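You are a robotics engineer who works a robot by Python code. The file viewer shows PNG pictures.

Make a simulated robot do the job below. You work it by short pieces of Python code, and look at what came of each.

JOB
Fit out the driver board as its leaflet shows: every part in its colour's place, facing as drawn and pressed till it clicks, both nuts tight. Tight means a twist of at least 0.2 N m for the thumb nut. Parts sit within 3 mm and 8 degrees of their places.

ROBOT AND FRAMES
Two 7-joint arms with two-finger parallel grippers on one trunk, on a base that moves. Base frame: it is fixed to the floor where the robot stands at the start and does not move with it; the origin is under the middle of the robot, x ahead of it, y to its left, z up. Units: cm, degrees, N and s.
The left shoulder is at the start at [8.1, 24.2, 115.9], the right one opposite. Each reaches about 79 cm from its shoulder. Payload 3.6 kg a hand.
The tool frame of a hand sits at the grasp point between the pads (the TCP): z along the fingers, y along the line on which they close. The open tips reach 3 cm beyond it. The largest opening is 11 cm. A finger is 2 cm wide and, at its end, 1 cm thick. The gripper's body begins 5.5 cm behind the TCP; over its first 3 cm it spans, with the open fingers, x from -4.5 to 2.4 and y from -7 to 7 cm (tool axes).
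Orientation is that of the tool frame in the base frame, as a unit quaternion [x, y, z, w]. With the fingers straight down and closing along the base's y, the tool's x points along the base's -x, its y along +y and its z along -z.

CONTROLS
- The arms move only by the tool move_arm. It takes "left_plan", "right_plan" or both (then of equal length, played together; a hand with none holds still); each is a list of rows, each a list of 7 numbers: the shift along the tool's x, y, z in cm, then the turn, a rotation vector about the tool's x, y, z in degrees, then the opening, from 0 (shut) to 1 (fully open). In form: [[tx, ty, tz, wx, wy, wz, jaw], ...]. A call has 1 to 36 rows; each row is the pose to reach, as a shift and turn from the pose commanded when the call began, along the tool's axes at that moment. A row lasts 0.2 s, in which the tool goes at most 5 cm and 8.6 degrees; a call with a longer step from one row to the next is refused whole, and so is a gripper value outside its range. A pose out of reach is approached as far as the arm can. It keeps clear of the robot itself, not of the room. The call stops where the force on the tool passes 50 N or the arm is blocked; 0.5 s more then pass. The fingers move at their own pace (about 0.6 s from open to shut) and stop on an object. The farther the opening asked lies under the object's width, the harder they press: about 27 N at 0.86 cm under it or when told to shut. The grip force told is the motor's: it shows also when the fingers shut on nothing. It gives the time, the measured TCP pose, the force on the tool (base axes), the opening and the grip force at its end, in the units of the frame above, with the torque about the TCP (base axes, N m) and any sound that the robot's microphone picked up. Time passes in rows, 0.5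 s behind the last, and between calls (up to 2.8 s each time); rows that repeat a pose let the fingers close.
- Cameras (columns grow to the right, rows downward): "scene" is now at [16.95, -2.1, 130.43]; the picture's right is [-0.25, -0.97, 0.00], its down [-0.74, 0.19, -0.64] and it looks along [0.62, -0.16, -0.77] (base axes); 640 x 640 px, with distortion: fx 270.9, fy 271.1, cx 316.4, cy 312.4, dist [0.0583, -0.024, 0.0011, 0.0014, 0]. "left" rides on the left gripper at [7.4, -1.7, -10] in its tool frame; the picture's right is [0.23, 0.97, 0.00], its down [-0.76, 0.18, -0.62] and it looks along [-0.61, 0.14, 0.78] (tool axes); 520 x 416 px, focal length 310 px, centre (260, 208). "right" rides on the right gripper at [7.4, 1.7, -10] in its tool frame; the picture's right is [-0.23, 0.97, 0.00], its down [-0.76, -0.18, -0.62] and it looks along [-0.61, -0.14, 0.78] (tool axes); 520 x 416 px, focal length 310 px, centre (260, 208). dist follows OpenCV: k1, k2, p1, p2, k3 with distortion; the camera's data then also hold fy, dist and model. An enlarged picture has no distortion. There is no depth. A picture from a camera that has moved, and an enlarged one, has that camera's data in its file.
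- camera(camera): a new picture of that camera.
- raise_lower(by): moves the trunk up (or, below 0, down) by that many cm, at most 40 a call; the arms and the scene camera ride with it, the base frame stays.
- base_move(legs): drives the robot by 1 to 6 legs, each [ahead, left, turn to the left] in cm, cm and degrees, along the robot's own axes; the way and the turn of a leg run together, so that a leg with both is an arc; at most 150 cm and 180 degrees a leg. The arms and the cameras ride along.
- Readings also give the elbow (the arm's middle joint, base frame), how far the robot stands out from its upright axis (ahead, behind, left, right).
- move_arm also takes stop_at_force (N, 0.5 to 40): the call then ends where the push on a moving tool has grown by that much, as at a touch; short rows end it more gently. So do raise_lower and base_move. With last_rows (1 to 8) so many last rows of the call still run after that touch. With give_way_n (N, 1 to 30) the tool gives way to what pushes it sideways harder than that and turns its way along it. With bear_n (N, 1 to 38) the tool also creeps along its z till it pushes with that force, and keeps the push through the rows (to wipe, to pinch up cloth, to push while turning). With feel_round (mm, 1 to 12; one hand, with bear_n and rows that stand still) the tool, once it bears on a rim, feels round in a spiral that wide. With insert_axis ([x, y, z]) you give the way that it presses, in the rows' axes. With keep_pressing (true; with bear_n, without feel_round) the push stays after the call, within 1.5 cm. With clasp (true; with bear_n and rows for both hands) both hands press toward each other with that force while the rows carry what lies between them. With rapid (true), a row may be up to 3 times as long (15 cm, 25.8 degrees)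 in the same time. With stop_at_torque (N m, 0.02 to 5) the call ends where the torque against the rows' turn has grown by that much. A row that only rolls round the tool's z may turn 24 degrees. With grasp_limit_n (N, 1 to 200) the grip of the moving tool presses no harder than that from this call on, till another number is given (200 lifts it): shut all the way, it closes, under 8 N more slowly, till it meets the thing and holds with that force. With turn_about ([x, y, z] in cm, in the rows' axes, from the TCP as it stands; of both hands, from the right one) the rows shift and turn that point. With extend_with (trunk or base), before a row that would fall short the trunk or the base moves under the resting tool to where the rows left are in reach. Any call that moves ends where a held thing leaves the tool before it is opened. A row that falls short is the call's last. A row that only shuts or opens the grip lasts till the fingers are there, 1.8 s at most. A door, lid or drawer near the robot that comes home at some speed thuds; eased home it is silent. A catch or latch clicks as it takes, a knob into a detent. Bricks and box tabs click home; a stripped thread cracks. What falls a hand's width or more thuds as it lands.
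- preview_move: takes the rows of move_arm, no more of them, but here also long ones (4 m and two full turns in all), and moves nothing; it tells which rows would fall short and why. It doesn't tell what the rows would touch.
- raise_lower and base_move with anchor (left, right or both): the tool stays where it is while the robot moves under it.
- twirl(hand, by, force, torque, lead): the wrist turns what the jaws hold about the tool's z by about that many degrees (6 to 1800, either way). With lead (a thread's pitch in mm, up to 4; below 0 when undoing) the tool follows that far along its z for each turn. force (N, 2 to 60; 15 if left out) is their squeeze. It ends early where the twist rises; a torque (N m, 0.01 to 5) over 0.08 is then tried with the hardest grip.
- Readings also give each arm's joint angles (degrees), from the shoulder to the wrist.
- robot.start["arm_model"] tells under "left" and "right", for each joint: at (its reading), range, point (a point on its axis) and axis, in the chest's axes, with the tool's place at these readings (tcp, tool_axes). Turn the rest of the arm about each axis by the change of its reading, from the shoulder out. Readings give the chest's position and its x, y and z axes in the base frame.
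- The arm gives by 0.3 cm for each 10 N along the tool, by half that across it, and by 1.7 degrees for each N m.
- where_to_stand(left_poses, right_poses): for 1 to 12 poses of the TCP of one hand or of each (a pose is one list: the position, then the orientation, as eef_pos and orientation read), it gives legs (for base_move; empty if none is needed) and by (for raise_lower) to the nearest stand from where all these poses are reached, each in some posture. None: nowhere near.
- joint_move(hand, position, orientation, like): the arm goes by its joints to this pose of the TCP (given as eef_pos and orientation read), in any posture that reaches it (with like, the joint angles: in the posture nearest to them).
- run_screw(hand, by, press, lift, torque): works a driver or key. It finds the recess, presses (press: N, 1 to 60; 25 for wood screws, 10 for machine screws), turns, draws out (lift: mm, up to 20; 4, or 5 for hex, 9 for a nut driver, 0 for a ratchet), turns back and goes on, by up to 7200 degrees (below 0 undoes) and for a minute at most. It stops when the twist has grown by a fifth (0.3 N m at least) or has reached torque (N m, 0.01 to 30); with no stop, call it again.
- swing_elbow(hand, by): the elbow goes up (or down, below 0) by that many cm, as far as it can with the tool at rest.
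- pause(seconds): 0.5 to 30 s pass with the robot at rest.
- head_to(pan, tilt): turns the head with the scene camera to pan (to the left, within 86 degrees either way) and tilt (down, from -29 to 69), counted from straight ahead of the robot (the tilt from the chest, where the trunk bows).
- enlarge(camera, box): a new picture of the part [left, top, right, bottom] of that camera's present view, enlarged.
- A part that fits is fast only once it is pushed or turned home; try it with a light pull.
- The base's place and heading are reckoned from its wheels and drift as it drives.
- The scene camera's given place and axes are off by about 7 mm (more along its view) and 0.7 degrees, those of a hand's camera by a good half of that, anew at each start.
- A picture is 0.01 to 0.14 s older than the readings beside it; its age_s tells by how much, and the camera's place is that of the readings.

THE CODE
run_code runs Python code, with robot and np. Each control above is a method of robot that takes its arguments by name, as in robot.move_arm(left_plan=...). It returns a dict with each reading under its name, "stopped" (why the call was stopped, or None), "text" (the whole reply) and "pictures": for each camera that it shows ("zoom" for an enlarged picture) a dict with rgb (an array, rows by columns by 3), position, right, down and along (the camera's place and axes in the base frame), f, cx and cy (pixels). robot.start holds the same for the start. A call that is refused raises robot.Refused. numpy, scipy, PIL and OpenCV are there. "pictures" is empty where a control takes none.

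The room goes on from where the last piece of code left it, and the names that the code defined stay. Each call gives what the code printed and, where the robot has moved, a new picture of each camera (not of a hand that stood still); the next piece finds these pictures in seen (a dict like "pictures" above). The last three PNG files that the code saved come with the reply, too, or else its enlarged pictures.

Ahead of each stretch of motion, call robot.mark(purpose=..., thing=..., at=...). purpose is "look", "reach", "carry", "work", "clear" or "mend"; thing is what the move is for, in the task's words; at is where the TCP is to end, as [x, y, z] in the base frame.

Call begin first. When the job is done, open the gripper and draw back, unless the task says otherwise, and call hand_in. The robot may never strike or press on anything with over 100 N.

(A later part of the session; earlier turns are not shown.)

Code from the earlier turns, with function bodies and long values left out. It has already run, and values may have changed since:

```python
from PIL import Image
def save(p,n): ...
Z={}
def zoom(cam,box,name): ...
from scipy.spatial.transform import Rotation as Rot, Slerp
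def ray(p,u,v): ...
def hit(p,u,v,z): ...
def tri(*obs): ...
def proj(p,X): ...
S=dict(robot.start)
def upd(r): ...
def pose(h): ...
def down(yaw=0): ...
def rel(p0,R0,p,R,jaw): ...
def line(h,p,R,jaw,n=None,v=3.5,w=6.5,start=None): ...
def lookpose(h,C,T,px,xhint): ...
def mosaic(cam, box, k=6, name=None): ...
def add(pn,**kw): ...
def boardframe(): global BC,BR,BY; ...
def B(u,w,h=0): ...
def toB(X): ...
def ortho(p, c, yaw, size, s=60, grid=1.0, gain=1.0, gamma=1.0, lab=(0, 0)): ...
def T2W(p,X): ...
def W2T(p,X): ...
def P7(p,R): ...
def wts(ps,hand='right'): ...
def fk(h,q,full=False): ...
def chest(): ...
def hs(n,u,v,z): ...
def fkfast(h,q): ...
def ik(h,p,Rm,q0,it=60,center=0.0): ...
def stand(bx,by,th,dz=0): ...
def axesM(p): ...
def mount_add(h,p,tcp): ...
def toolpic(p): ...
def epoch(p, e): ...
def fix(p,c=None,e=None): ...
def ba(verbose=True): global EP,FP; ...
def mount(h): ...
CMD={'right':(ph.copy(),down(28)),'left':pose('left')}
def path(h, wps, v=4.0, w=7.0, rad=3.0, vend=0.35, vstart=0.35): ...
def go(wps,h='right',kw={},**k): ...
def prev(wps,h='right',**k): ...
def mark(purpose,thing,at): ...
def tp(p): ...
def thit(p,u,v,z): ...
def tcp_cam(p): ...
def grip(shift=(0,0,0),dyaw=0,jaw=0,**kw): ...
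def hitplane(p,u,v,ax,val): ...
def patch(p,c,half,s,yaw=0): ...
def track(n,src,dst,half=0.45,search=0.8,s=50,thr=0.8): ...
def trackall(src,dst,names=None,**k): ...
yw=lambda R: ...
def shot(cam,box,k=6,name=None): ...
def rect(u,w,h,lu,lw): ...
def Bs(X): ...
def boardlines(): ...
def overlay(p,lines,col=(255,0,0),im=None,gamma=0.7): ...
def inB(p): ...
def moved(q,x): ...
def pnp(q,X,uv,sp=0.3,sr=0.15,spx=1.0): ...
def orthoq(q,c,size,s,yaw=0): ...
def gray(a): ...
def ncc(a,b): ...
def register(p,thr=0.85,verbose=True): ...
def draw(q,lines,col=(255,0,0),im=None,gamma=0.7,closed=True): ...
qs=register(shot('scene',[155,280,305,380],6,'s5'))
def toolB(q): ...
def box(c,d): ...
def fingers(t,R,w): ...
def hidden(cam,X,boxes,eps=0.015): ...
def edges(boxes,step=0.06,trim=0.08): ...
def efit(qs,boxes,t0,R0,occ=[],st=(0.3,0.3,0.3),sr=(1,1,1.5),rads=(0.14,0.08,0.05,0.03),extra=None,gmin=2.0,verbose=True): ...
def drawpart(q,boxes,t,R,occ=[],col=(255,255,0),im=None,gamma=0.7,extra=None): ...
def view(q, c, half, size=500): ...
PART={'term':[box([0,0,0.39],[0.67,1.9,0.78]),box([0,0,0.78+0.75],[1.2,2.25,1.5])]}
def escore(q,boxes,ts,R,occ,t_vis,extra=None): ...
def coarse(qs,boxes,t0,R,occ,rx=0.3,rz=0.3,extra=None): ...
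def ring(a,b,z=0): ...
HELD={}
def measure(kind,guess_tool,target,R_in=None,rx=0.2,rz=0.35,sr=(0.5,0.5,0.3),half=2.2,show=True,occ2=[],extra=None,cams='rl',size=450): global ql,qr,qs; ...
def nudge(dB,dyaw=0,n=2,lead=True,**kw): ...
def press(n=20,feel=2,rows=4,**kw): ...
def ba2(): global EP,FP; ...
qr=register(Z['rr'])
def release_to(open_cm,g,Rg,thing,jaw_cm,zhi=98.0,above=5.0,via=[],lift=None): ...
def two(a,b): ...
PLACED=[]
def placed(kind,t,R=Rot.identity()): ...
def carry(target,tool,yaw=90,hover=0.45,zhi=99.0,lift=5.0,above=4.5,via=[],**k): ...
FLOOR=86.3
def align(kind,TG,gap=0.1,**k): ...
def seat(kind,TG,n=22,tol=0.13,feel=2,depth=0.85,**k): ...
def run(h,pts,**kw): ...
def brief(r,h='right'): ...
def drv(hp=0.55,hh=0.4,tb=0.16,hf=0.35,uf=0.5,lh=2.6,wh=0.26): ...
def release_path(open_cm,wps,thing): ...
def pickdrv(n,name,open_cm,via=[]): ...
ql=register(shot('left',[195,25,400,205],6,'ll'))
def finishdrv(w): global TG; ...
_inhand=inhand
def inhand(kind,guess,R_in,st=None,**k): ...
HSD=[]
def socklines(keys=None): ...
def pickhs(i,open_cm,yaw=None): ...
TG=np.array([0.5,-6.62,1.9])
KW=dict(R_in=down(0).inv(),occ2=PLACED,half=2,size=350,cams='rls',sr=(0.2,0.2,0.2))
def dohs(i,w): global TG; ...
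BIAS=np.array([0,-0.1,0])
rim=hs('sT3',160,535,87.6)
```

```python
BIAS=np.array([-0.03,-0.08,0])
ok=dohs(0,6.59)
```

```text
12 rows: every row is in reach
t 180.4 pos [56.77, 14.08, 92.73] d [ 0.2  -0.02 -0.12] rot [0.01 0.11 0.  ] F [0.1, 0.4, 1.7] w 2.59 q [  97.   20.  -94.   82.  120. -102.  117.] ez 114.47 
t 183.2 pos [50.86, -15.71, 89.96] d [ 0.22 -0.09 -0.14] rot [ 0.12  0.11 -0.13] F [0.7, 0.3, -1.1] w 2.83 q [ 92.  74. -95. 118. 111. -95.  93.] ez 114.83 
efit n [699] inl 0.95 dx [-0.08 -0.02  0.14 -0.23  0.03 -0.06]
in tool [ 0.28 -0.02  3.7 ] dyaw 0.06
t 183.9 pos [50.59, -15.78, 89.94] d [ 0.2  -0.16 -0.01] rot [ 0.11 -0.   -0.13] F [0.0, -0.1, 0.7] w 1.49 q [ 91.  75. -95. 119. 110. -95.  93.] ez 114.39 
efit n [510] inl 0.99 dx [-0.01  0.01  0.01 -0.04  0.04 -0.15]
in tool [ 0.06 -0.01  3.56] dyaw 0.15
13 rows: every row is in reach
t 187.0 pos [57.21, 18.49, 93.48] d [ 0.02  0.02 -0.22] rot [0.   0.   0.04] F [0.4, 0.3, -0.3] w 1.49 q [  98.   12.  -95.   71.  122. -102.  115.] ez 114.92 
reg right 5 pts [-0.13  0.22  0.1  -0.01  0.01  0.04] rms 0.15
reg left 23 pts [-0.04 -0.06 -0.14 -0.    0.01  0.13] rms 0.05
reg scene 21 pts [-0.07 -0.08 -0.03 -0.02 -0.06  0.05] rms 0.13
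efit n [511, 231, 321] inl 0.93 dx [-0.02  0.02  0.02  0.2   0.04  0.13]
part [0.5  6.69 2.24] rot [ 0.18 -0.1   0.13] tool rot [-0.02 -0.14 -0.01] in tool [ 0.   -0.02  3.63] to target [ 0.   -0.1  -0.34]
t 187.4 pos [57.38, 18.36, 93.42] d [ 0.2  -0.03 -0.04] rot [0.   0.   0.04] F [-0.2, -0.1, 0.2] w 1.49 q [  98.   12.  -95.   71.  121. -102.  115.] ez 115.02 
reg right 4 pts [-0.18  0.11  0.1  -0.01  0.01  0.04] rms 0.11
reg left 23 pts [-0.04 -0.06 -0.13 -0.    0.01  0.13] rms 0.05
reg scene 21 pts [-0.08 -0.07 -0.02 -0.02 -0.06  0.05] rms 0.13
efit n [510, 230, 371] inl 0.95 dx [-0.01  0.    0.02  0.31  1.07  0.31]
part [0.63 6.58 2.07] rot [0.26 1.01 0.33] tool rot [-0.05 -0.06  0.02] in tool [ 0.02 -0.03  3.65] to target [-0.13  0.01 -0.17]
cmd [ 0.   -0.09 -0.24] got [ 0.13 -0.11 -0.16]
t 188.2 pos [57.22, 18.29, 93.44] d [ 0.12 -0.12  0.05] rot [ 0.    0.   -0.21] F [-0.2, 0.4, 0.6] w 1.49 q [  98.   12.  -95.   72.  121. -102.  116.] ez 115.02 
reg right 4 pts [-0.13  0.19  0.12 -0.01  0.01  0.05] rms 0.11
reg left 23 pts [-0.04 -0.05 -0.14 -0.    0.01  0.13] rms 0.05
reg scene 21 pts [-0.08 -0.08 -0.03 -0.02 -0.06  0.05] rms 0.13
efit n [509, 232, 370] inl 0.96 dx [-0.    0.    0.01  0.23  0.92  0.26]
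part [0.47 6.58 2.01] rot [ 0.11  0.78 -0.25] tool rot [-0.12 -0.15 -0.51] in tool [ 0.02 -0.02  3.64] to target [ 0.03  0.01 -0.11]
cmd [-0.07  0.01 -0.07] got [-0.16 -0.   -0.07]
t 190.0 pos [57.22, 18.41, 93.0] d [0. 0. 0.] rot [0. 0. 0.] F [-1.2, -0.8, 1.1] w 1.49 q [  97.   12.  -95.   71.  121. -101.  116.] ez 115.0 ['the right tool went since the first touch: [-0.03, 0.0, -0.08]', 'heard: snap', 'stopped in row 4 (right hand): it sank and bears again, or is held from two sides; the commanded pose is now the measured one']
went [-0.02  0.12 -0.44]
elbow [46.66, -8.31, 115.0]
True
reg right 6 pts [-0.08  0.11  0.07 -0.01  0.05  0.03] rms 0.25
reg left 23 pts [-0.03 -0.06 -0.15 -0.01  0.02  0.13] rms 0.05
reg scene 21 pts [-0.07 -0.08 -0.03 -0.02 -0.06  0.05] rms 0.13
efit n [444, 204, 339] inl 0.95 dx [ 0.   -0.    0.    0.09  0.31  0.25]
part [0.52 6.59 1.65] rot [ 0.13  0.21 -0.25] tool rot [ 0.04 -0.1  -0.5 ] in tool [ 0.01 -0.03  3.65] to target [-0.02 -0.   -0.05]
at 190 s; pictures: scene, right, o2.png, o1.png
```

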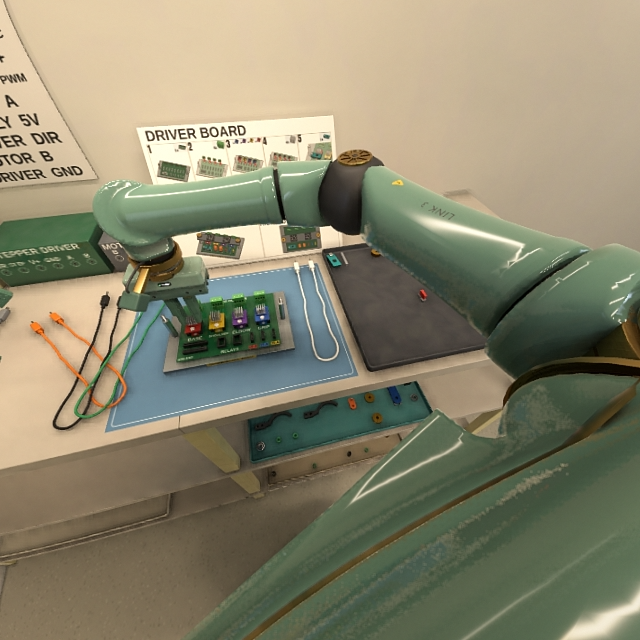

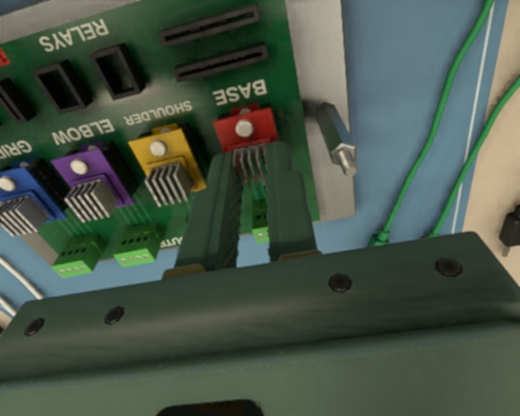

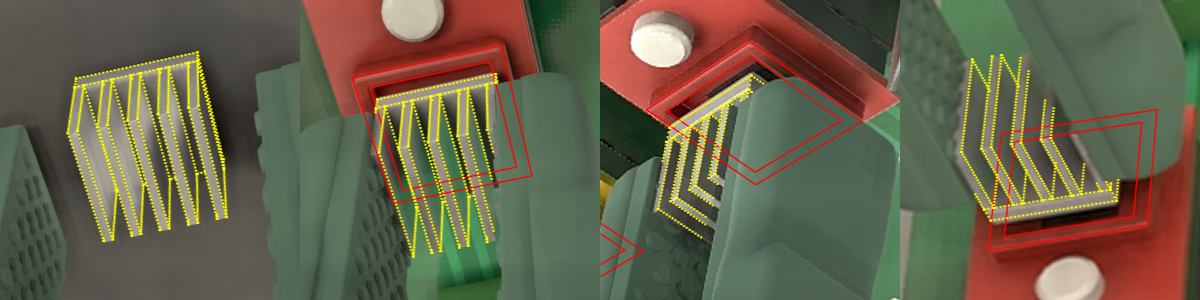

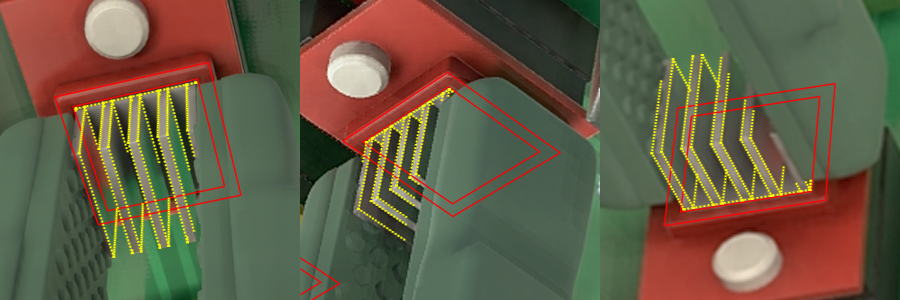

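```python
placed('hs',[0.5,6.59,1.6])
cN=np.array([66.9,-15.9,87.4])
def gm(a,g=0.55): return ((a/255.)**g*255).astype(np.uint8)
VN=[view(fix(Z[n]),cN,5.0,600) for n in('sT1','sT3','lT')]
save(np.hstack([gm(v['rgb']) for v in VN]),'o1.png')
```

```text
at 190 s; pictures: o1.png
```

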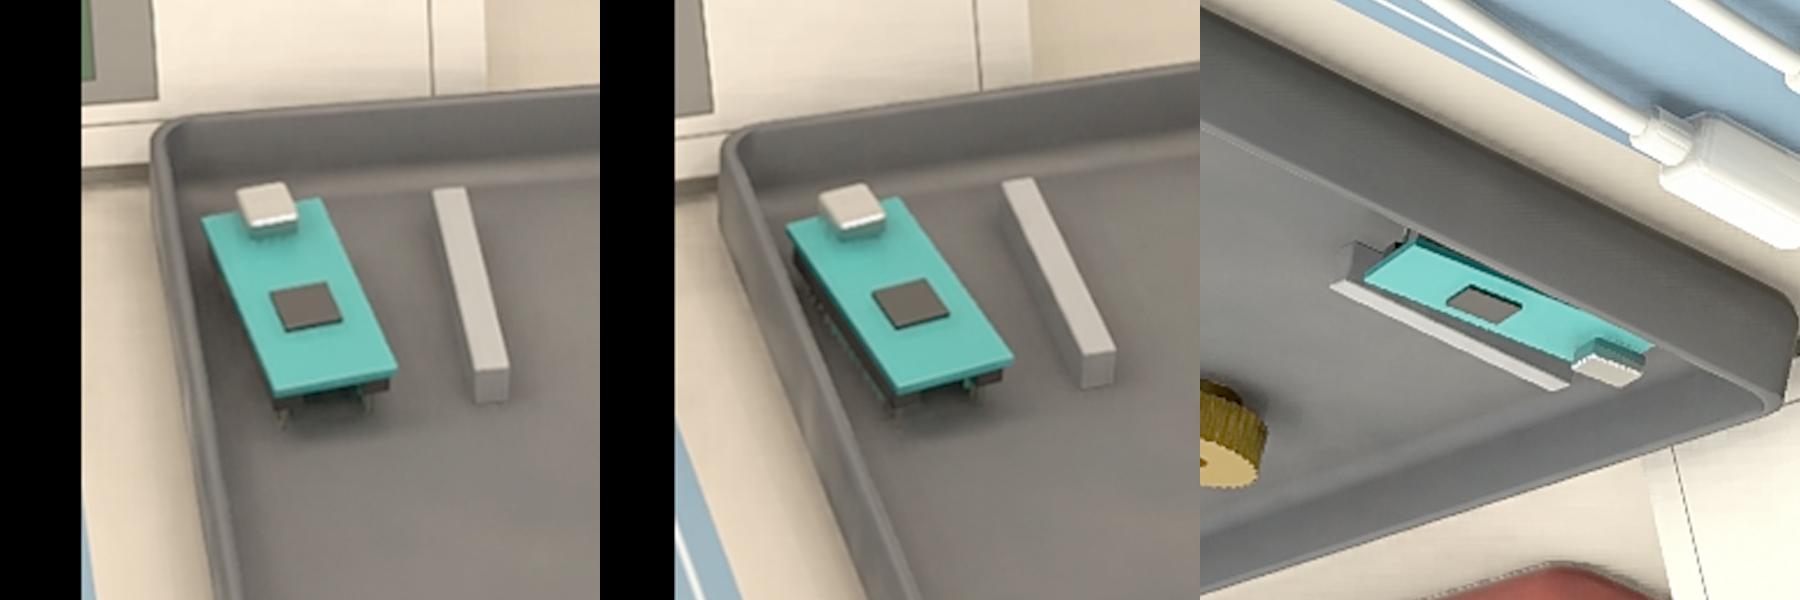

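```python
def T3(*uv): return tri(*[(v,*x) for v,x in zip(VN,uv) if x is not None])
O=np.array([66.9,-15.9,86.42]); rl=lambda X:BR.inv().apply(X-O)
N={}
for n,uv in dict(FL=[(275,389),(298,387),(218,242)],FR=[(396,367),(413,356),(165,277)],BL=[(201,218),(186,226),(452,349)],usbBR=[(284,181),(268,183),(420,386)],usbFR=[(298,215),(286,214),(375,363)],usbBL=[(237,186),(219,190),(443,371)],railF=[(508,365),(515,350),(130,288)],railB=[(464,188),(433,177),(357,389)],rim=[(160,130),(128,145),(572,408)]).items():
    X,e=T3(*uv); N[n]=X; print(n,X,rl(X),e)
zr=N['rim'][2]
for uv in [(190,330),(218,560),(400,108),(560,92)]: print('rim',rl(hit(VN[0],*uv,zr)))
for uv in [(207,330),(238,560),(400,180),(400,160)]: print('wall base',rl(hit(VN[0],*uv,86.42)))
print('BR',rl(hit(VN[0],320,199,N['FL'][2])),'railFL',rl(hit(VN[0],475,368,N['railF'][2])))
save(np.zeros((8,8,3),np.uint8),'o1.png')
```

```text
FL [ 64.88 -14.94  87.39] [-2.14  0.63  0.97] [0.03, 0.03, 0.02]
FR [ 64.86 -16.99  87.43] [-1.84 -1.4   1.01] [0.04, 0.03, 0.01]
BL [ 69.25 -14.81  87.61] [2.14 1.45 1.19] [0.06, 0.05, 0.11]
usbBR [ 69.53 -16.38  87.82] [ 2.67 -0.06  1.4 ] [0.05, 0.05, 0.04]
usbFR [ 68.65 -16.37  87.76] [ 1.81 -0.18  1.34] [0.03, 0.03, 0.01]
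usbBL [ 69.56 -15.54  87.83] [2.57 0.78 1.41] [0.01, 0.03, 0.03]
railF [ 64.94 -18.95  86.97] [-1.45 -3.32  0.55] [0.03, 0.03, 0.06]
railB [ 69.76 -19.68  86.87] [ 3.42 -3.28  0.45] [0.06, 0.04, 0.05]
rim [ 71.51 -14.66  87.81] [4.35 1.95 1.39] [0.06, 0.1, 0.17]
rim [-1.06  1.94  1.39]
rim [-6.55  2.01  1.39]
rim [ 4.44 -2.23  1.39]
rim [ 4.61 -5.06  1.39]
wall base [0.56 1.51 0.  ]
wall base [-5.11  1.56  0.  ]
wall base [ 4.23 -2.25  0.  ]
wall base [ 4.79 -2.32  0.  ]
BR [ 2.63 -0.64  0.97] railFL [-1.51 -2.75  0.55]
at 190 s; pictures: o1.png
```

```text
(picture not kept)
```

```python
a=shot('left',[265,185,400,290],4,'lLeaf'); b=Z['leaf0']; b['cam']='scene'
save(a,'o1.png')
```

```text
at 190 s; pictures: o1.png
```

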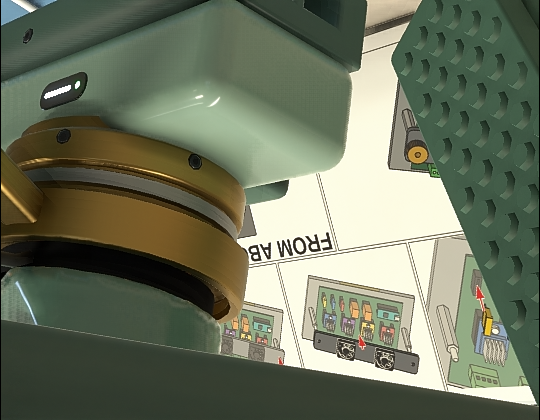

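```python
A=fix(Z['lLeaf']); Bq=fix(Z['leaf0']); P=[]
for u,v in [((339,249),(366,346)),((279,264),(415,342)),((406,243),(312,349)),((417,154),(300,400))]:
    X,e=tri((A,*u),(Bq,*v)); P.append(X); print(X,e)
P+=[hit(Bq,124,485,86.1),hit(Bq,560,463,86.1)]; P=np.array(P); print(P[-2:])
cf=np.linalg.lstsq(np.c_[np.ones(len(P)),P[:,1],P[:,2]-86],P[:,0],rcond=None)[0]; print(cf)
def onleaf(u,v):
    o,d=ray(Bq,u,v); n=np.array([1,-cf[1],-cf[2]]); return o+d*(cf[0]-86*cf[2]-n@o)/(n@d)
print('top right',onleaf(615,33),'right mid',onleaf(632,330),'top left',onleaf(18,53))
for z in(95,98,102): print(z,cf@[1,-15,z-86],cf@[1,-19,z-86])
save(np.zeros((8,8,3),np.uint8),'o1.png')
```

```text
[79.21 -0.54 94.56] [0.06, 0.06]
[78.62 -4.37 94.78] [0.15, 0.15]
[79.54  3.61 94.84] [0.13, 0.13]
[78.11  5.46 91.44] [0.15, 0.15]
[[ 77.71  20.87  86.1 ]
 [ 71.27 -14.32  86.1 ]]
[73.84  0.18  0.61]
top right [ 85.96 -22.63 112.38] right mid [ 75.43 -21.52  94.88] top left [ 93.22  18.9  112.1 ]
95 76.67168882438793 75.9559654804431
98 78.51048990934719 77.79476656540236
102 80.96222468929284 80.24650134534801
at 190 s; pictures: o1.png
```

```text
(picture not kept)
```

```python
PART['nano']=[box([0,0,0.97],[2.0,4.5,0.16]),box([0,2.0,1.05+0.18],[0.85,0.9,0.36]),box([0,-0.25,1.1],[1.0,1.0,0.1])]+[box([s*0.76,0,0.69],[0.42,4.1,0.4]) for s in(1,-1)]
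t,R=efit([fix(Z[n]) for n in('sT3','sT1','lT')],PART['nano'][:2],O+BR.apply([0.2,0.02,0]),Rot.from_euler('z',-89.5,degrees=True),st=(.3,.3,.1),sr=(.05,.05,3),rads=(0.15,0.1,0.06,0.04))
yN=R.as_euler('zyx',degrees=True)[0]; print(t,yN); tN=t
g=t+R.apply([0,0.1,0]); g[2]=91.7; p,R0=CMD['right']
wps=[(np.array([p[0],p[1],98]),R0,2.6/11),(np.array([63,-11,98.]),down(yN+12),5.25/11),(g+[-0.3,0,3],down(yN),5.25/11),(g,down(yN),5.25/11)]
r=release_path(2.6,wps,'controller board')
if r: t,dy=_inhand('nano',[0,-0.1,S['right_eef_pos'][2]-FLOOR-0.05],down(0).inv(),size=800,half=4.2,st=(.3,.3,.01),box=[130,30,390,260])
```

```text
efit n [314, 261, 339] inl 0.52 dx [-0.08 -0.04  0.05 -1.86 -0.93  0.43]
[ 67.02 -15.95  86.47] -89.08870546416819
16 rows: every row is in reach
t 190.5 pos [57.16, 18.31, 92.84] d [-0.06 -0.1  -0.16] rot [0.01 0.11 0.  ] F [0.2, 0.4, -0.3] w 2.59 q [  97.   12.  -95.   71.  121. -101.  115.] ez 115.0 
t 194.1 pos [67.43, -15.93, 91.53] d [ 0.31  0.02 -0.17] rot [ 0.33 -0.16 -0.02] F [0.0, 0.4, -0.4] w 5.17 q [ 101.   52. -105.   72.  123.  -93.  151.] ez 116.31 
efit n [339] inl 0.88 dx [ 0.02  0.05 -0.09 -0.02 -1.97  0.29]
in tool [-0.28 -0.5   5.09] dyaw -0.29
at 194 s; pictures: scene, right, o1.png
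```

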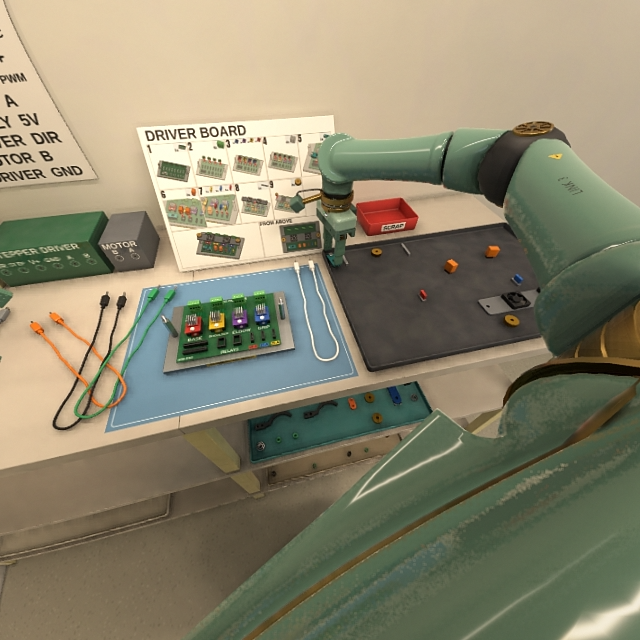

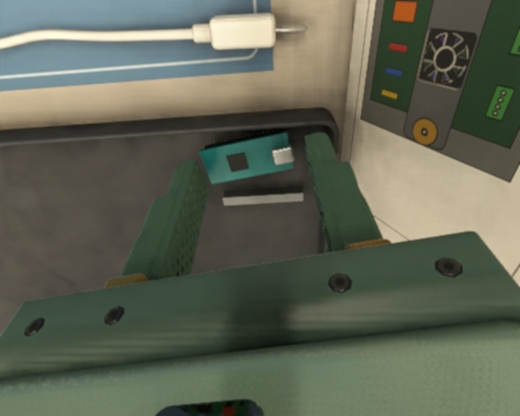

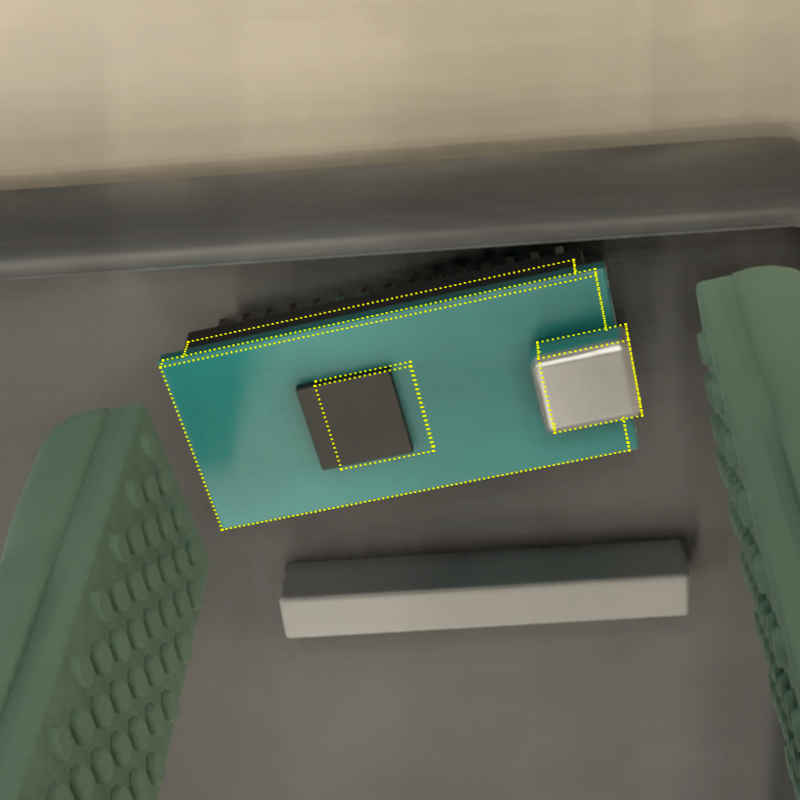

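```python
PART['nano']=[box([0,0,0.97],[2.0,4.6,0.16]),box([0,1.97,1.05+0.18],[0.85,0.9,0.36]),box([0,-0.5,1.1],[1.0,1.0,0.1])]+[box([s*0.76,0,0.69],[0.42,4.1,0.4]) for s in(1,-1)]
t,dy=_inhand('nano',t,down(0).inv(),rx=0.15,size=800,half=4.2,st=(.3,.3,.02),box=[130,30,390,260],show=False)
q=tp(Z['rh']); v=view(q,t+[0,1.8,-1],3.2,700); im=gm(v['rgb'],0.5)
cx,cy=t[0]-0.1,t[1]+0.06
zr=t[2]-1.35
fp=lambda z:np.array([[cx+1,cy+2.6,z],[cx+1,cy+3.65,z],[cx-1,cy+3.65,z],[cx-1,cy+2.6,z]])
im=draw(v,[fp(zr)],col=(255,0,0),im=im); im=draw(v,[fp(t[2]-0.6)],col=(0,0,255),im=im)
save(im,'o1.png')
# the same from the scene camera, before the hand came
tt,Rt=tcp_cam(Z['rh']); c=tN.copy(); Rn=down(yN); L=[c+Rn.apply(fp(-1.35)-[t[0],t[1],0])]
v=view(fix(Z['sT3']),c+[1.5,0,1],3.5,500); save(draw(v,L,gamma=0.5),'o2.png')
```

```text
efit n [416] inl 0.9 dx [-0.03 -0.01  0.01 -0.28 -1.97  0.2 ]
in tool [-0.29 -0.45  5.1 ] dyaw -0.2
at 194 s; pictures: o1.png, o2.png
```

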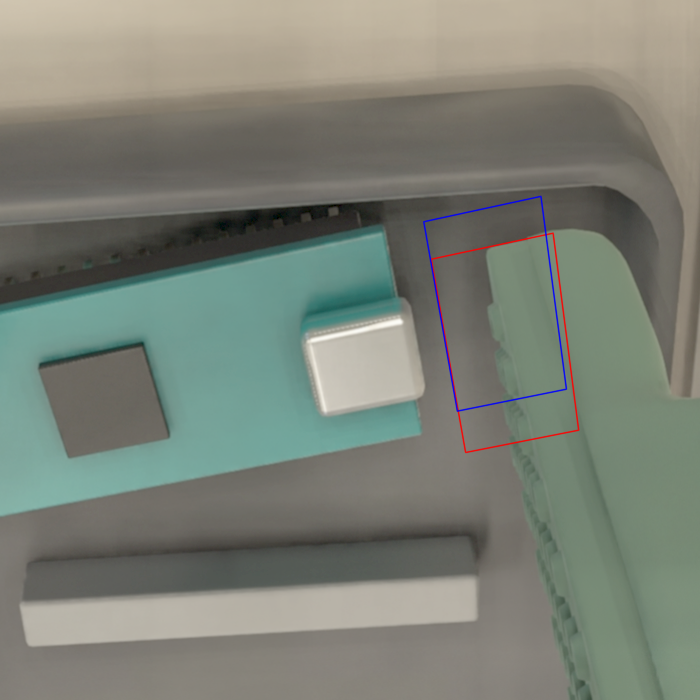

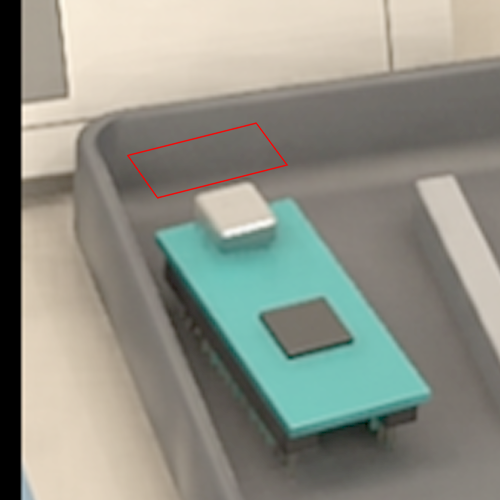

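```python
p,R=CMD['right']; a=p+R.apply([-0.32,-0.33,0.3]); b=p+R.apply([-0.32,-0.33,1.42])
r=run('right',[(a,R,5.6/11),((a+b)/2,R,5.6/11),(b,R,5.6/11)],stop_at_force=4)
t,dy=_inhand('nano',[0,-0.1,3.68],down(0).inv(),rx=0.3,size=600,half=3.8,st=(.3,.3,.05),box=[130,30,390,260])
```

```text
t 195.1 pos [66.87, -16.19, 90.17] d [ 0.07  0.08 -0.11] rot [ 0.41 -0.08  0.06] F [-0.9, 0.1, 0.3] w 5.6 q [ 100.   52. -105.   73.  122.  -91.  151.] ez 115.84 
efit n [409] inl 0.86 dx [-0.04 -0.01  0.03 -0.53 -1.73  0.11]
in tool [0.05 0.07 3.71] dyaw -0.11
at 195 s; pictures: scene, right, o1.png
```

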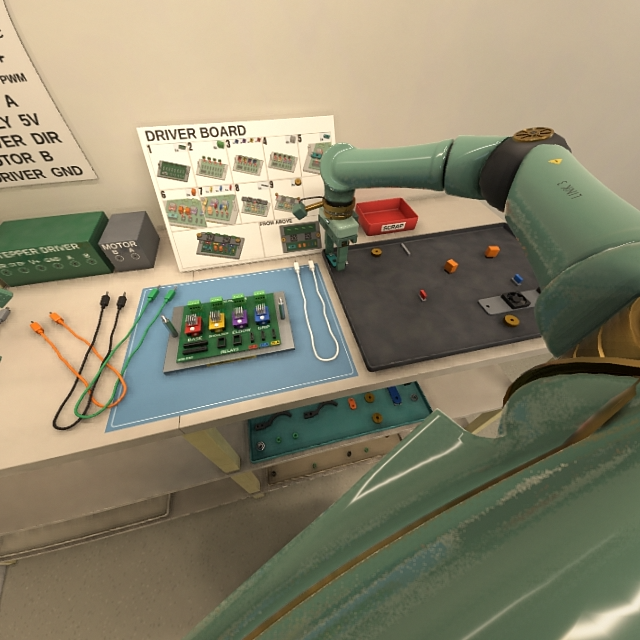

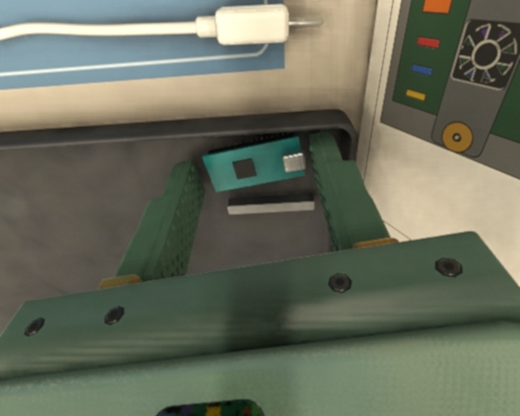

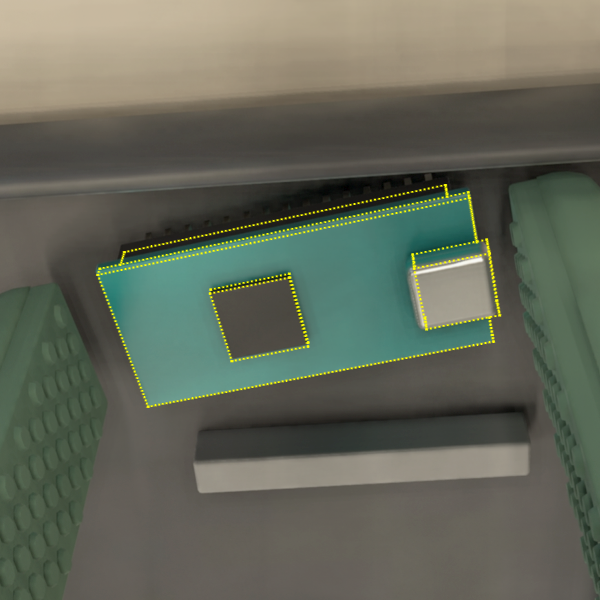

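```python
r=grip((0.03,0.1,0.14),0)
t,dy=_inhand('nano',[0,-0.05,3.57],down(0).inv(),rx=0.2,yaws=(-2,0,2),size=400,half=3.4,st=(.3,.3,.05),box=[130,30,390,260]); save(np.array(Image.open('o1.png')),'o2.png')
if 4.3<S['right_width']<4.8:
    TG=np.array([-4.72,6.2,0.85]); p,R=CMD['right']
    r=carry(TG+[0,-0.05,0],t,yaw=0,hover=0.6,lift=3.5,via=[(np.array([62,-9,98.]),down(-68),0)],zhi=98,above=3)
    KN_=dict(R_in=down(0).inv(),occ2=PLACED,half=3.2,size=500,cams='rls')
    if r: measure('nano',t,TG,rx=0.2,rz=0.3,sr=(1,1,1),**KN_)
```

```text
t 196.3 pos [67.04, -16.25, 90.09] d [ 0.14 -0.01 -0.05] rot [ 0.24 -0.08 -0.02] F [0.5, 0.1, 1.8] w 4.59 q [ 100.   52. -105.   72.  122.  -91.  150.] ez 115.85 
efit n [369] inl 0.85 dx [-0.04 -0.    0.01 -0.02 -1.72  0.42]
in tool [ 0.12 -0.07  3.58] dyaw -0.42
16 rows: every row is in reach
t 199.9 pos [52.17, 18.99, 92.59] d [ 0.07  0.01 -0.13] rot [ 0.11 -0.01  0.04] F [-0.6, -0.4, -0.6] w 4.59 q [  98.   13.  -97.   84.  120. -100.  125.] ez 115.12 
reg right 5 pts [-0.17  0.12  0.09 -0.01  0.01  0.09] rms 0.14
reg left 14 pts [-0.04 -0.05 -0.15 -0.01  0.01  0.13] rms 0.07
reg scene 18 pts [-0.07 -0.07 -0.03 -0.03 -0.06  0.06] rms 0.15
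efit n [366, 274, 246] inl 0.83 dx [-0.04  0.   -0.01  0.72  2.2  -0.03]
part [-4.83  6.28  1.36] rot [ 0.73  2.11 -0.03] tool rot [ 0.01 -0.09  0.01] in tool [ 0.28 -0.07  3.58] to target [ 0.11 -0.08 -0.51]
at 200 s; pictures: scene, right, o2.png, o1.png
```

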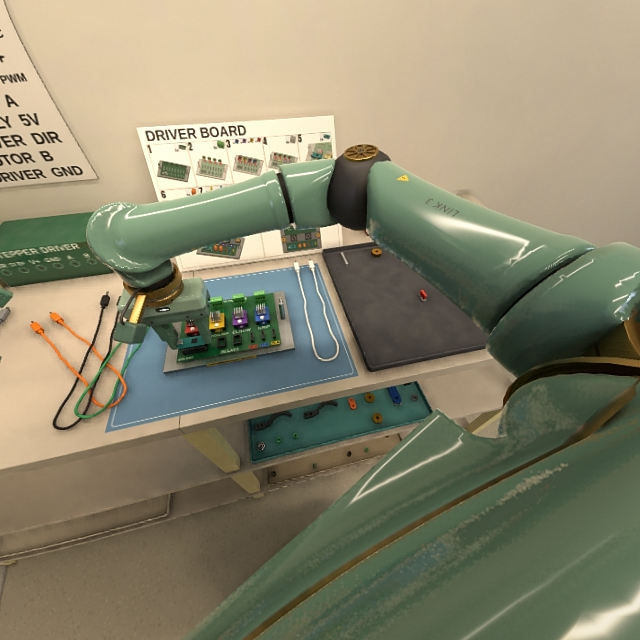

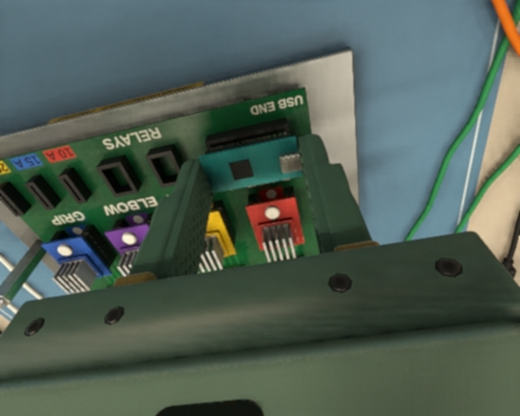

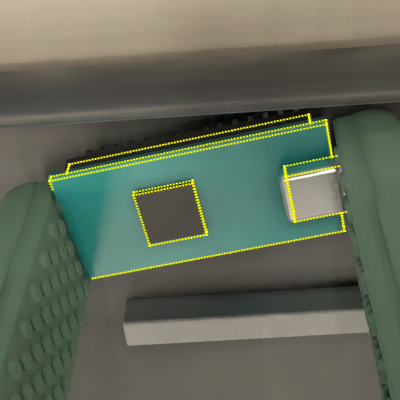

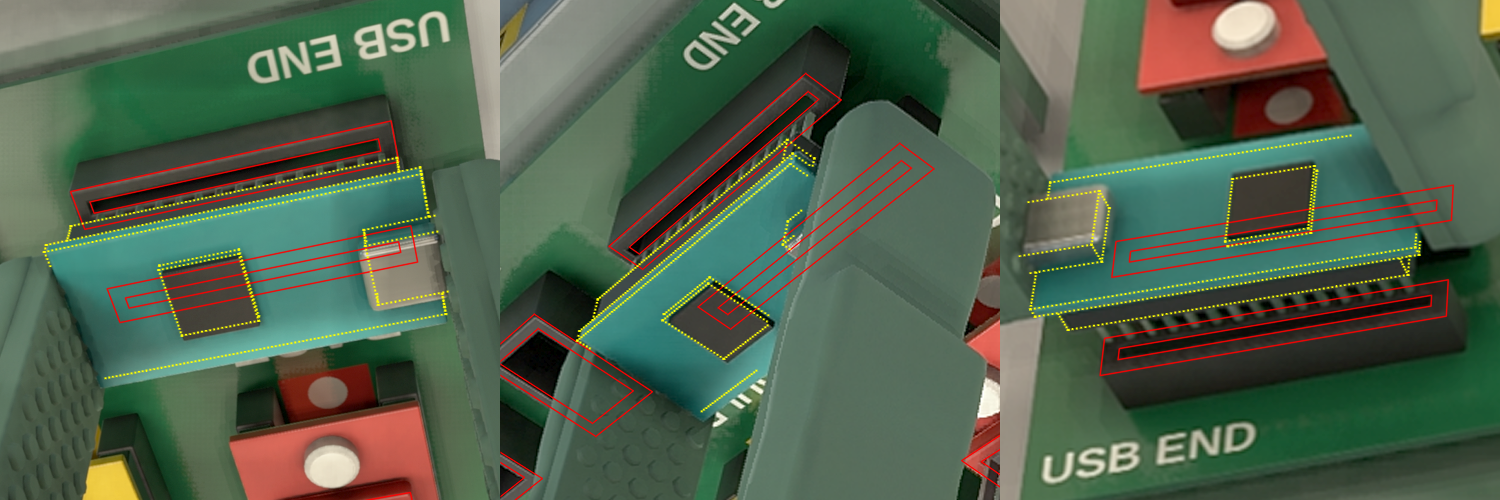

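```python
tt,Rt=HELD['tt'],HELD['Rt']; occ=fingers(tt,Rt,S['right_width']+0.06)+PLACED; R0=Rt*down(0).inv()
V3=[view(q,HELD['t']+[0,0,0.3],3.2,500) for q in(qr,ql,qs)]
def T3b(*uv): return tri(*[(v,*x) for v,x in zip(V3,uv) if x is not None])
c1=T3b((45,252),(78,341),(419,240)); c2=T3b((422,176),(290,164),(31,300)); print(c1,c2)
for uv in[(107,386),(448,322)]: print(hit(V3[0],*uv,c1[0][2]))
def nano(wd,hh): return [box([0,0,0.97],[wd,4.6,0.16]),box([0,1.95,1.05+0.18],[0.85,0.95,0.36]),box([0,-0.5,1.1],[1.0,1.0,0.1])]+[box([s*0.76,0,0.89-hh/2],[0.42,4.1,hh]) for s in(1,-1)]
for wd in(2.0,2.1):
  for hh in(0.42,0.55):
    t1=np.array([c1[0][0]+wd/2,(c1[0][1]+c2[0][1])/2,c1[0][2]-1.05]); print(wd,hh,end=' ')
    t,R=efit([qr,ql,qs],nano(wd,hh),t1,R0,occ,rads=(0.06,0.04,0.03),sr=(1,1,1)); print('   ',t,R.as_rotvec(degrees=True))
save(np.hstack([gm(view(q,t+[-0.76,0,0],2.6,600)['rgb'],0.5) for q in(ql,qs)]),'o1.png')
```

```text
(array([-5.74,  3.94,  2.4 ]), [0.04, 0.02, 0.05]) (array([-5.75,  8.56,  2.51]), [0.02, 0.04, 0.06])
[-3.7   4.07  2.4 ]
[-3.66  8.58  2.4 ]
2.0 0.42 efit n [371, 283, 264] inl 0.84 dx [-0.06  0.02  0.01  0.41  1.33 -0.38]
    [-4.8   6.27  1.36] [ 0.42  1.24 -0.37]
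2.0 0.55 efit n [448, 303, 316] inl 0.85 dx [ 0.07  0.01  0.05  0.14 -4.7  -0.45]
    [-4.67  6.27  1.4 ] [ 0.15 -4.79 -0.44]
2.1 0.42 efit n [394, 243, 318] inl 0.88 dx [-0.03  0.02  0.02  0.24 -0.03 -0.43]
    [-4.72  6.27  1.36] [ 0.25 -0.12 -0.42]
2.1 0.55 efit n [462, 314, 374] inl 0.89 dx [-0.03  0.02  0.02  0.19  0.11 -0.42]
    [-4.73  6.27  1.37] [ 0.19  0.02 -0.41]
at 200 s; pictures: o1.png
```

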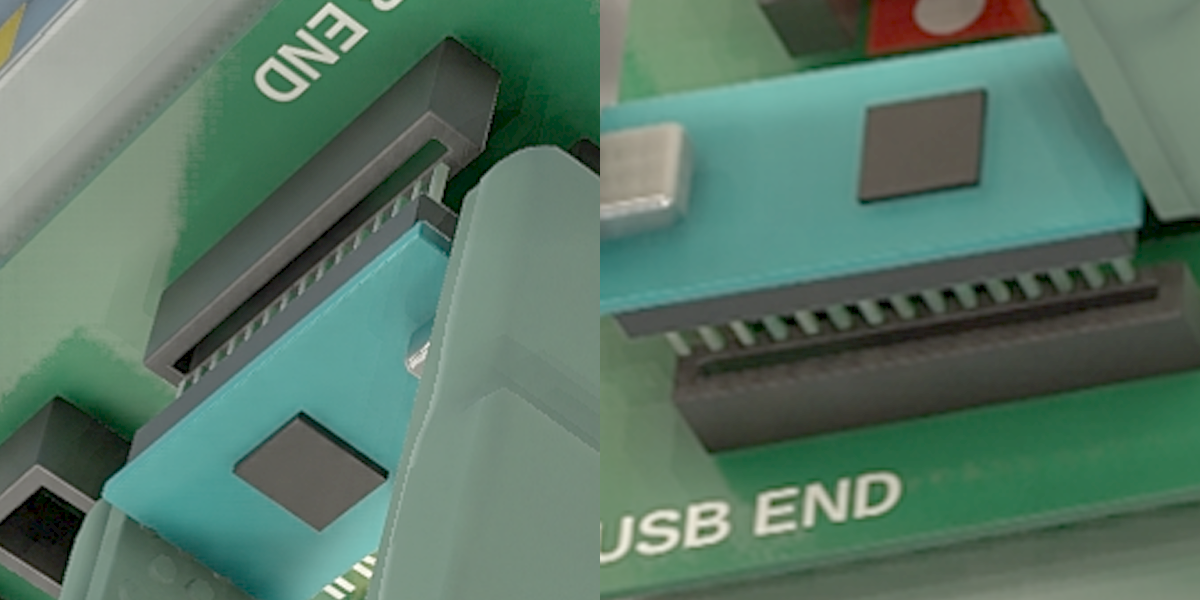

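```python
PART['nano']=nano(2.1,0.55); TG=np.array([-4.71,6.2,1.03])
HELD.update(t=t,R=R,tool=Rt.inv().apply(t-tt),err=TG-t); print(HELD['tool'])
KN_.update(size=350,sr=(0.5,0.5,0.5))
ok=seat('nano',TG,n=24,tol=0.1,depth=0.65,show=False,**KN_); print(ok)
measure('nano',HELD['tool'],[-4.7,6.2,0.49],rx=0.1,rz=0.15,**KN_);
```

```text
[ 0.18 -0.08  3.58]
t 200.4 pos [52.33, 18.93, 92.45] d [ 0.23  0.01 -0.03] rot [ 0.11 -0.01 -0.03] F [-1.3, -0.5, 0.9] w 4.59 q [ 98.  13. -97.  83. 120. -99. 124.] ez 115.35 
reg right 5 pts [-0.13  0.11  0.15  0.02  0.01 -0.02] rms 0.12
reg left 14 pts [-0.04 -0.06 -0.14 -0.    0.01  0.13] rms 0.07
reg scene 18 pts [-0.07 -0.07 -0.03 -0.03 -0.06  0.06] rms 0.14
efit n [459, 316, 362] inl 0.88 dx [-0.01  0.    0.01  0.15  0.39 -0.41]
part [-4.76  6.29  1.21] rot [0.17 0.43 0.05] tool rot [0.02 0.03 0.47] in tool [ 0.19 -0.08  3.57] to target [ 0.05 -0.09 -0.18]
cmd [ 0.01 -0.06 -0.24] got [-0.03  0.02 -0.16]
t 208.6 pos [52.16, 18.88, 91.69] d [0. 0. 0.] rot [0. 0. 0.] F [-2.9, 2.4, 0.4] w 4.59 q [ 98.  12. -98.  84. 117. -99. 126.] ez 115.26 ['the right tool went since the first touch: [-0.1, -0.01, -0.65]', 'heard: snap', 'stopped in row 4 (right hand): it sank and bears again, or is held from two sides; the commanded pose is now the measured one']
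went [-0.16 -0.08 -0.76]
elbow [46.97, -8.63, 115.26]
True
reg right 6 pts [-0.11  0.09  0.03  0.02  0.03  0.04] rms 0.18
reg left 14 pts [-0.01 -0.05 -0.17 -0.01  0.02  0.13] rms 0.07
reg scene 17 pts [-0.06 -0.07 -0.04 -0.03 -0.06  0.06] rms 0.14
efit n [463, 285, 315] inl 0.83 dx [-0.04 -0.   -0.02  1.01  2.95 -0.09]
part [-4.76  6.2   0.52] rot [0.03 0.49 0.26] tool rot [-0.98 -2.46  0.34] in tool [ 0.23 -0.06  3.46] to target [ 0.06 -0.   -0.03]
at 209 s; pictures: scene, right, o1.png
```

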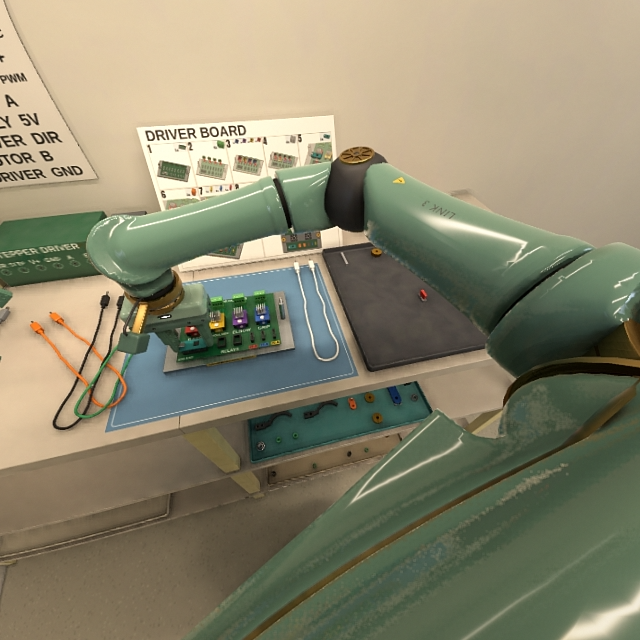

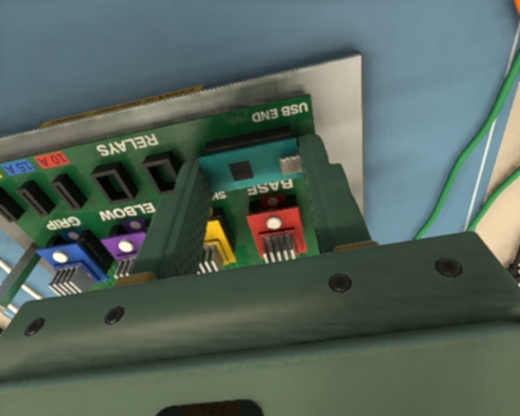

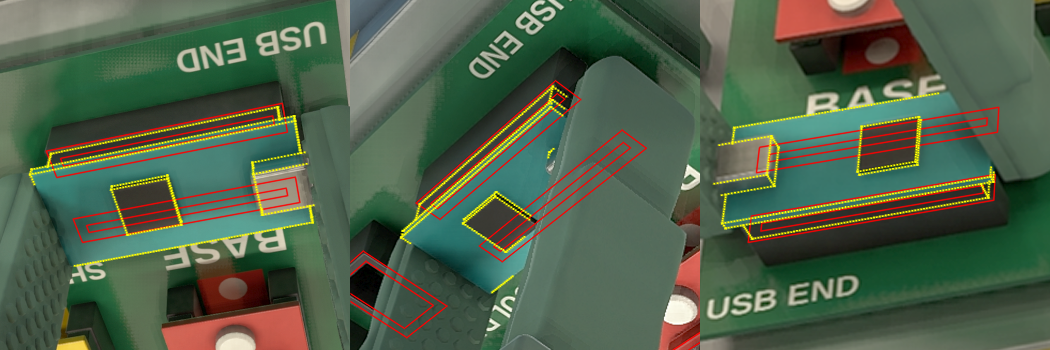

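```python
placed('nano',[-4.72,6.2,0.5])
qa,qb,qc,qd=fix(Z['r1']),fix(Z['sT2']),fix(Z['sT3']),fix(Z['lT'])
# relay 2 top corners: r1 / sT2 / sT3
for u1,u2,u3 in [((720,998),(316,187),None),((654,1061),(306,165),(1060,125)),((757,1127),(252,161),(1006,124)),((823,1069),(260,183),(1014,146))]:
    print(tri((qa,*u1),(qb,*u2)))
V=[view(q,np.array(c),2.6,300) for q,c in[(qc,[53.4,-40.4,88]),(qd,[53.4,-40.4,88]),(qc,[54.3,-53.5,88]),(qd,[54.3,-53.5,88]),(qc,[48,-29.2,87.6]),(qd,[48,-29.2,87.6]),(qc,[44.6,-52,87.6]),(qc,[43.6,-58.4,87.6])]]
save(np.vstack([np.hstack([gm(v['rgb'],0.7) for v in V[:4]]),np.hstack([gm(v['rgb'],0.7) for v in V[4:]])]),'o1.png')
```

```text
(array([ 53.57, -54.75,  89.11]), [0.03, 0.03])
(array([ 54.89, -55.3 ,  89.09]), [0.01, 0.01])
(array([ 55.67, -53.35,  89.12]), [0.01, 0.01])
(array([ 54.4 , -52.79,  89.1 ]), [0.01, 0.01])
at 209 s; pictures: o1.png
```

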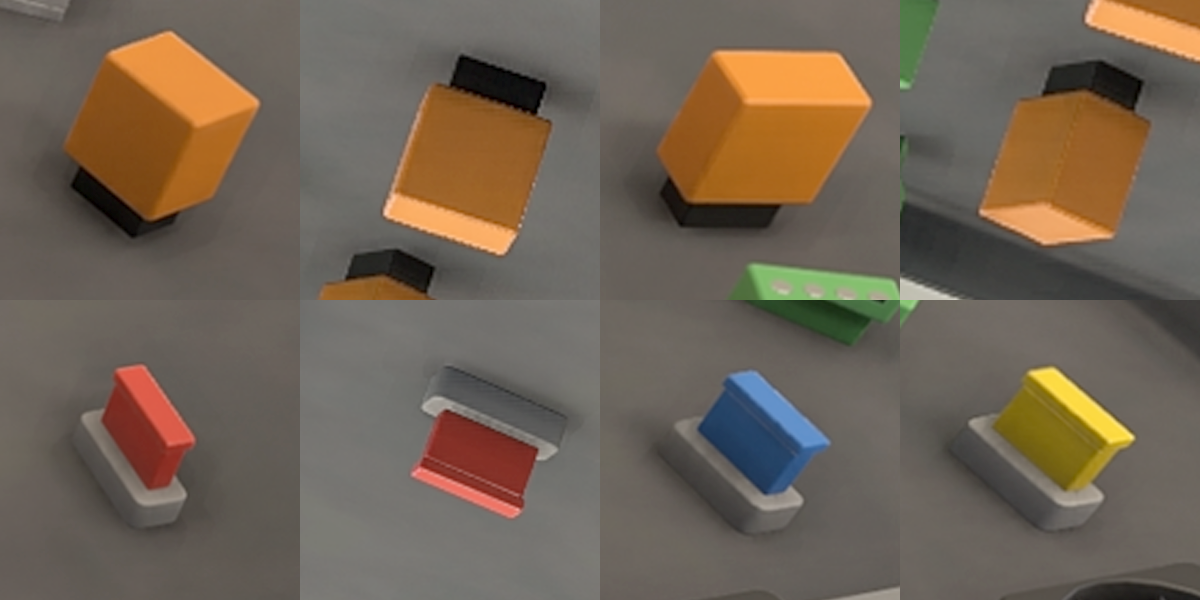

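```python
PART['rel']=[box([0,0,0.35],[1.6,1.0,0.7]),box([0,0,1.7],[2.2,1.5,2.0])]
RL=[]
for c,a,ns in [([54.63,-54.05,86.42],67.7,('r1','sT2','sT3','lT')),([53.4,-40.5,86.42],8,('sT1','sT3','lT'))]:
    qs_=[fix(Z[n]) for n in ns]; best=None
    for da in(-8,0,8):
        R0=Rot.from_euler('z',a+da,degrees=True); t1=coarse(qs_[:1],PART['rel'],np.array(c),R0,[],0.4,0); s=sum(escore(q,PART['rel'],[t1],R0,[],t1)[0] for q in qs_)
        if best is None or s>best[0]: best=(s,t1,R0)
    t,R=efit(qs_,PART['rel'],best[1],best[2],st=(.3,.3,.05),sr=(.05,.05,3),rads=(0.15,0.1,0.06,0.04)); RL.append((t,R.as_euler('zyx',degrees=True)[0])); print(RL[-1])
t,y=RL[0]; g=np.array([t[0],t[1],FLOOR+1.45+3]); p,R=CMD['right']
wps=[(np.array([p[0],p[1],97.8]),down(BY),5.2/11),(np.array([53,-5,98.3]),down(-14),4.3/11),(g+[0,0,6.5],down(y-90),3.4/11),(g,down(y-90),3.4/11)]
r=release_path(5.2,wps,'relay')
if r: t,dy=_inhand('rel',[0,0,S['right_eef_pos'][2]-FLOOR-0.05],down(90).inv(),size=450,half=2.4,st=(.3,.3,.05))
ql=register(shot('left',[195,25,400,205],6,'ll')); save(gm(view(ql,np.array([-2,4,1]),6,700)['rgb'],0.6),'o2.png')
```

```text
efit n [260, 196, 243, 208] inl 0.45 dx [ 0.05  0.06 -0.04  1.33  0.31  0.84]
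(array([ 54.65, -54.01,  86.38]), np.float64(68.53746088779391))
efit n [253, 236, 275] inl 0.53 dx [ 0.09  0.   -0.08  2.35  0.29  4.35]
(array([ 53.84, -40.82,  86.34]), np.float64(4.347796391903041))
23 rows: every row is in reach
t 209.3 pos [52.3, 18.95, 91.66] d [ 0.14  0.07 -0.03] rot [-0.11  0.01 -0.  ] F [0.1, 1.0, 0.0] w 5.19 q [ 98.  12. -98.  84. 117. -99. 126.] ez 115.26 
t 214.3 pos [54.46, -53.87, 90.72] d [-0.19  0.14 -0.03] rot [-0.25 -0.07 -0.21] F [0.3, 0.4, -0.9] w 3.41 q [ 86.  85. -92.  51. 126. -93.  30.] ez 115.44 
efit n [248] inl 0.99 dx [-0.07 -0.    0.06 -0.08 -0.63 -0.9 ]
in tool [-0.4  -0.27  4.43] dyaw -1.1
reg left 23 pts [-0.03 -0.06 -0.15 -0.    0.01  0.13] rms 0.05
at 214 s; pictures: scene, right, o1.png, o2.png
```

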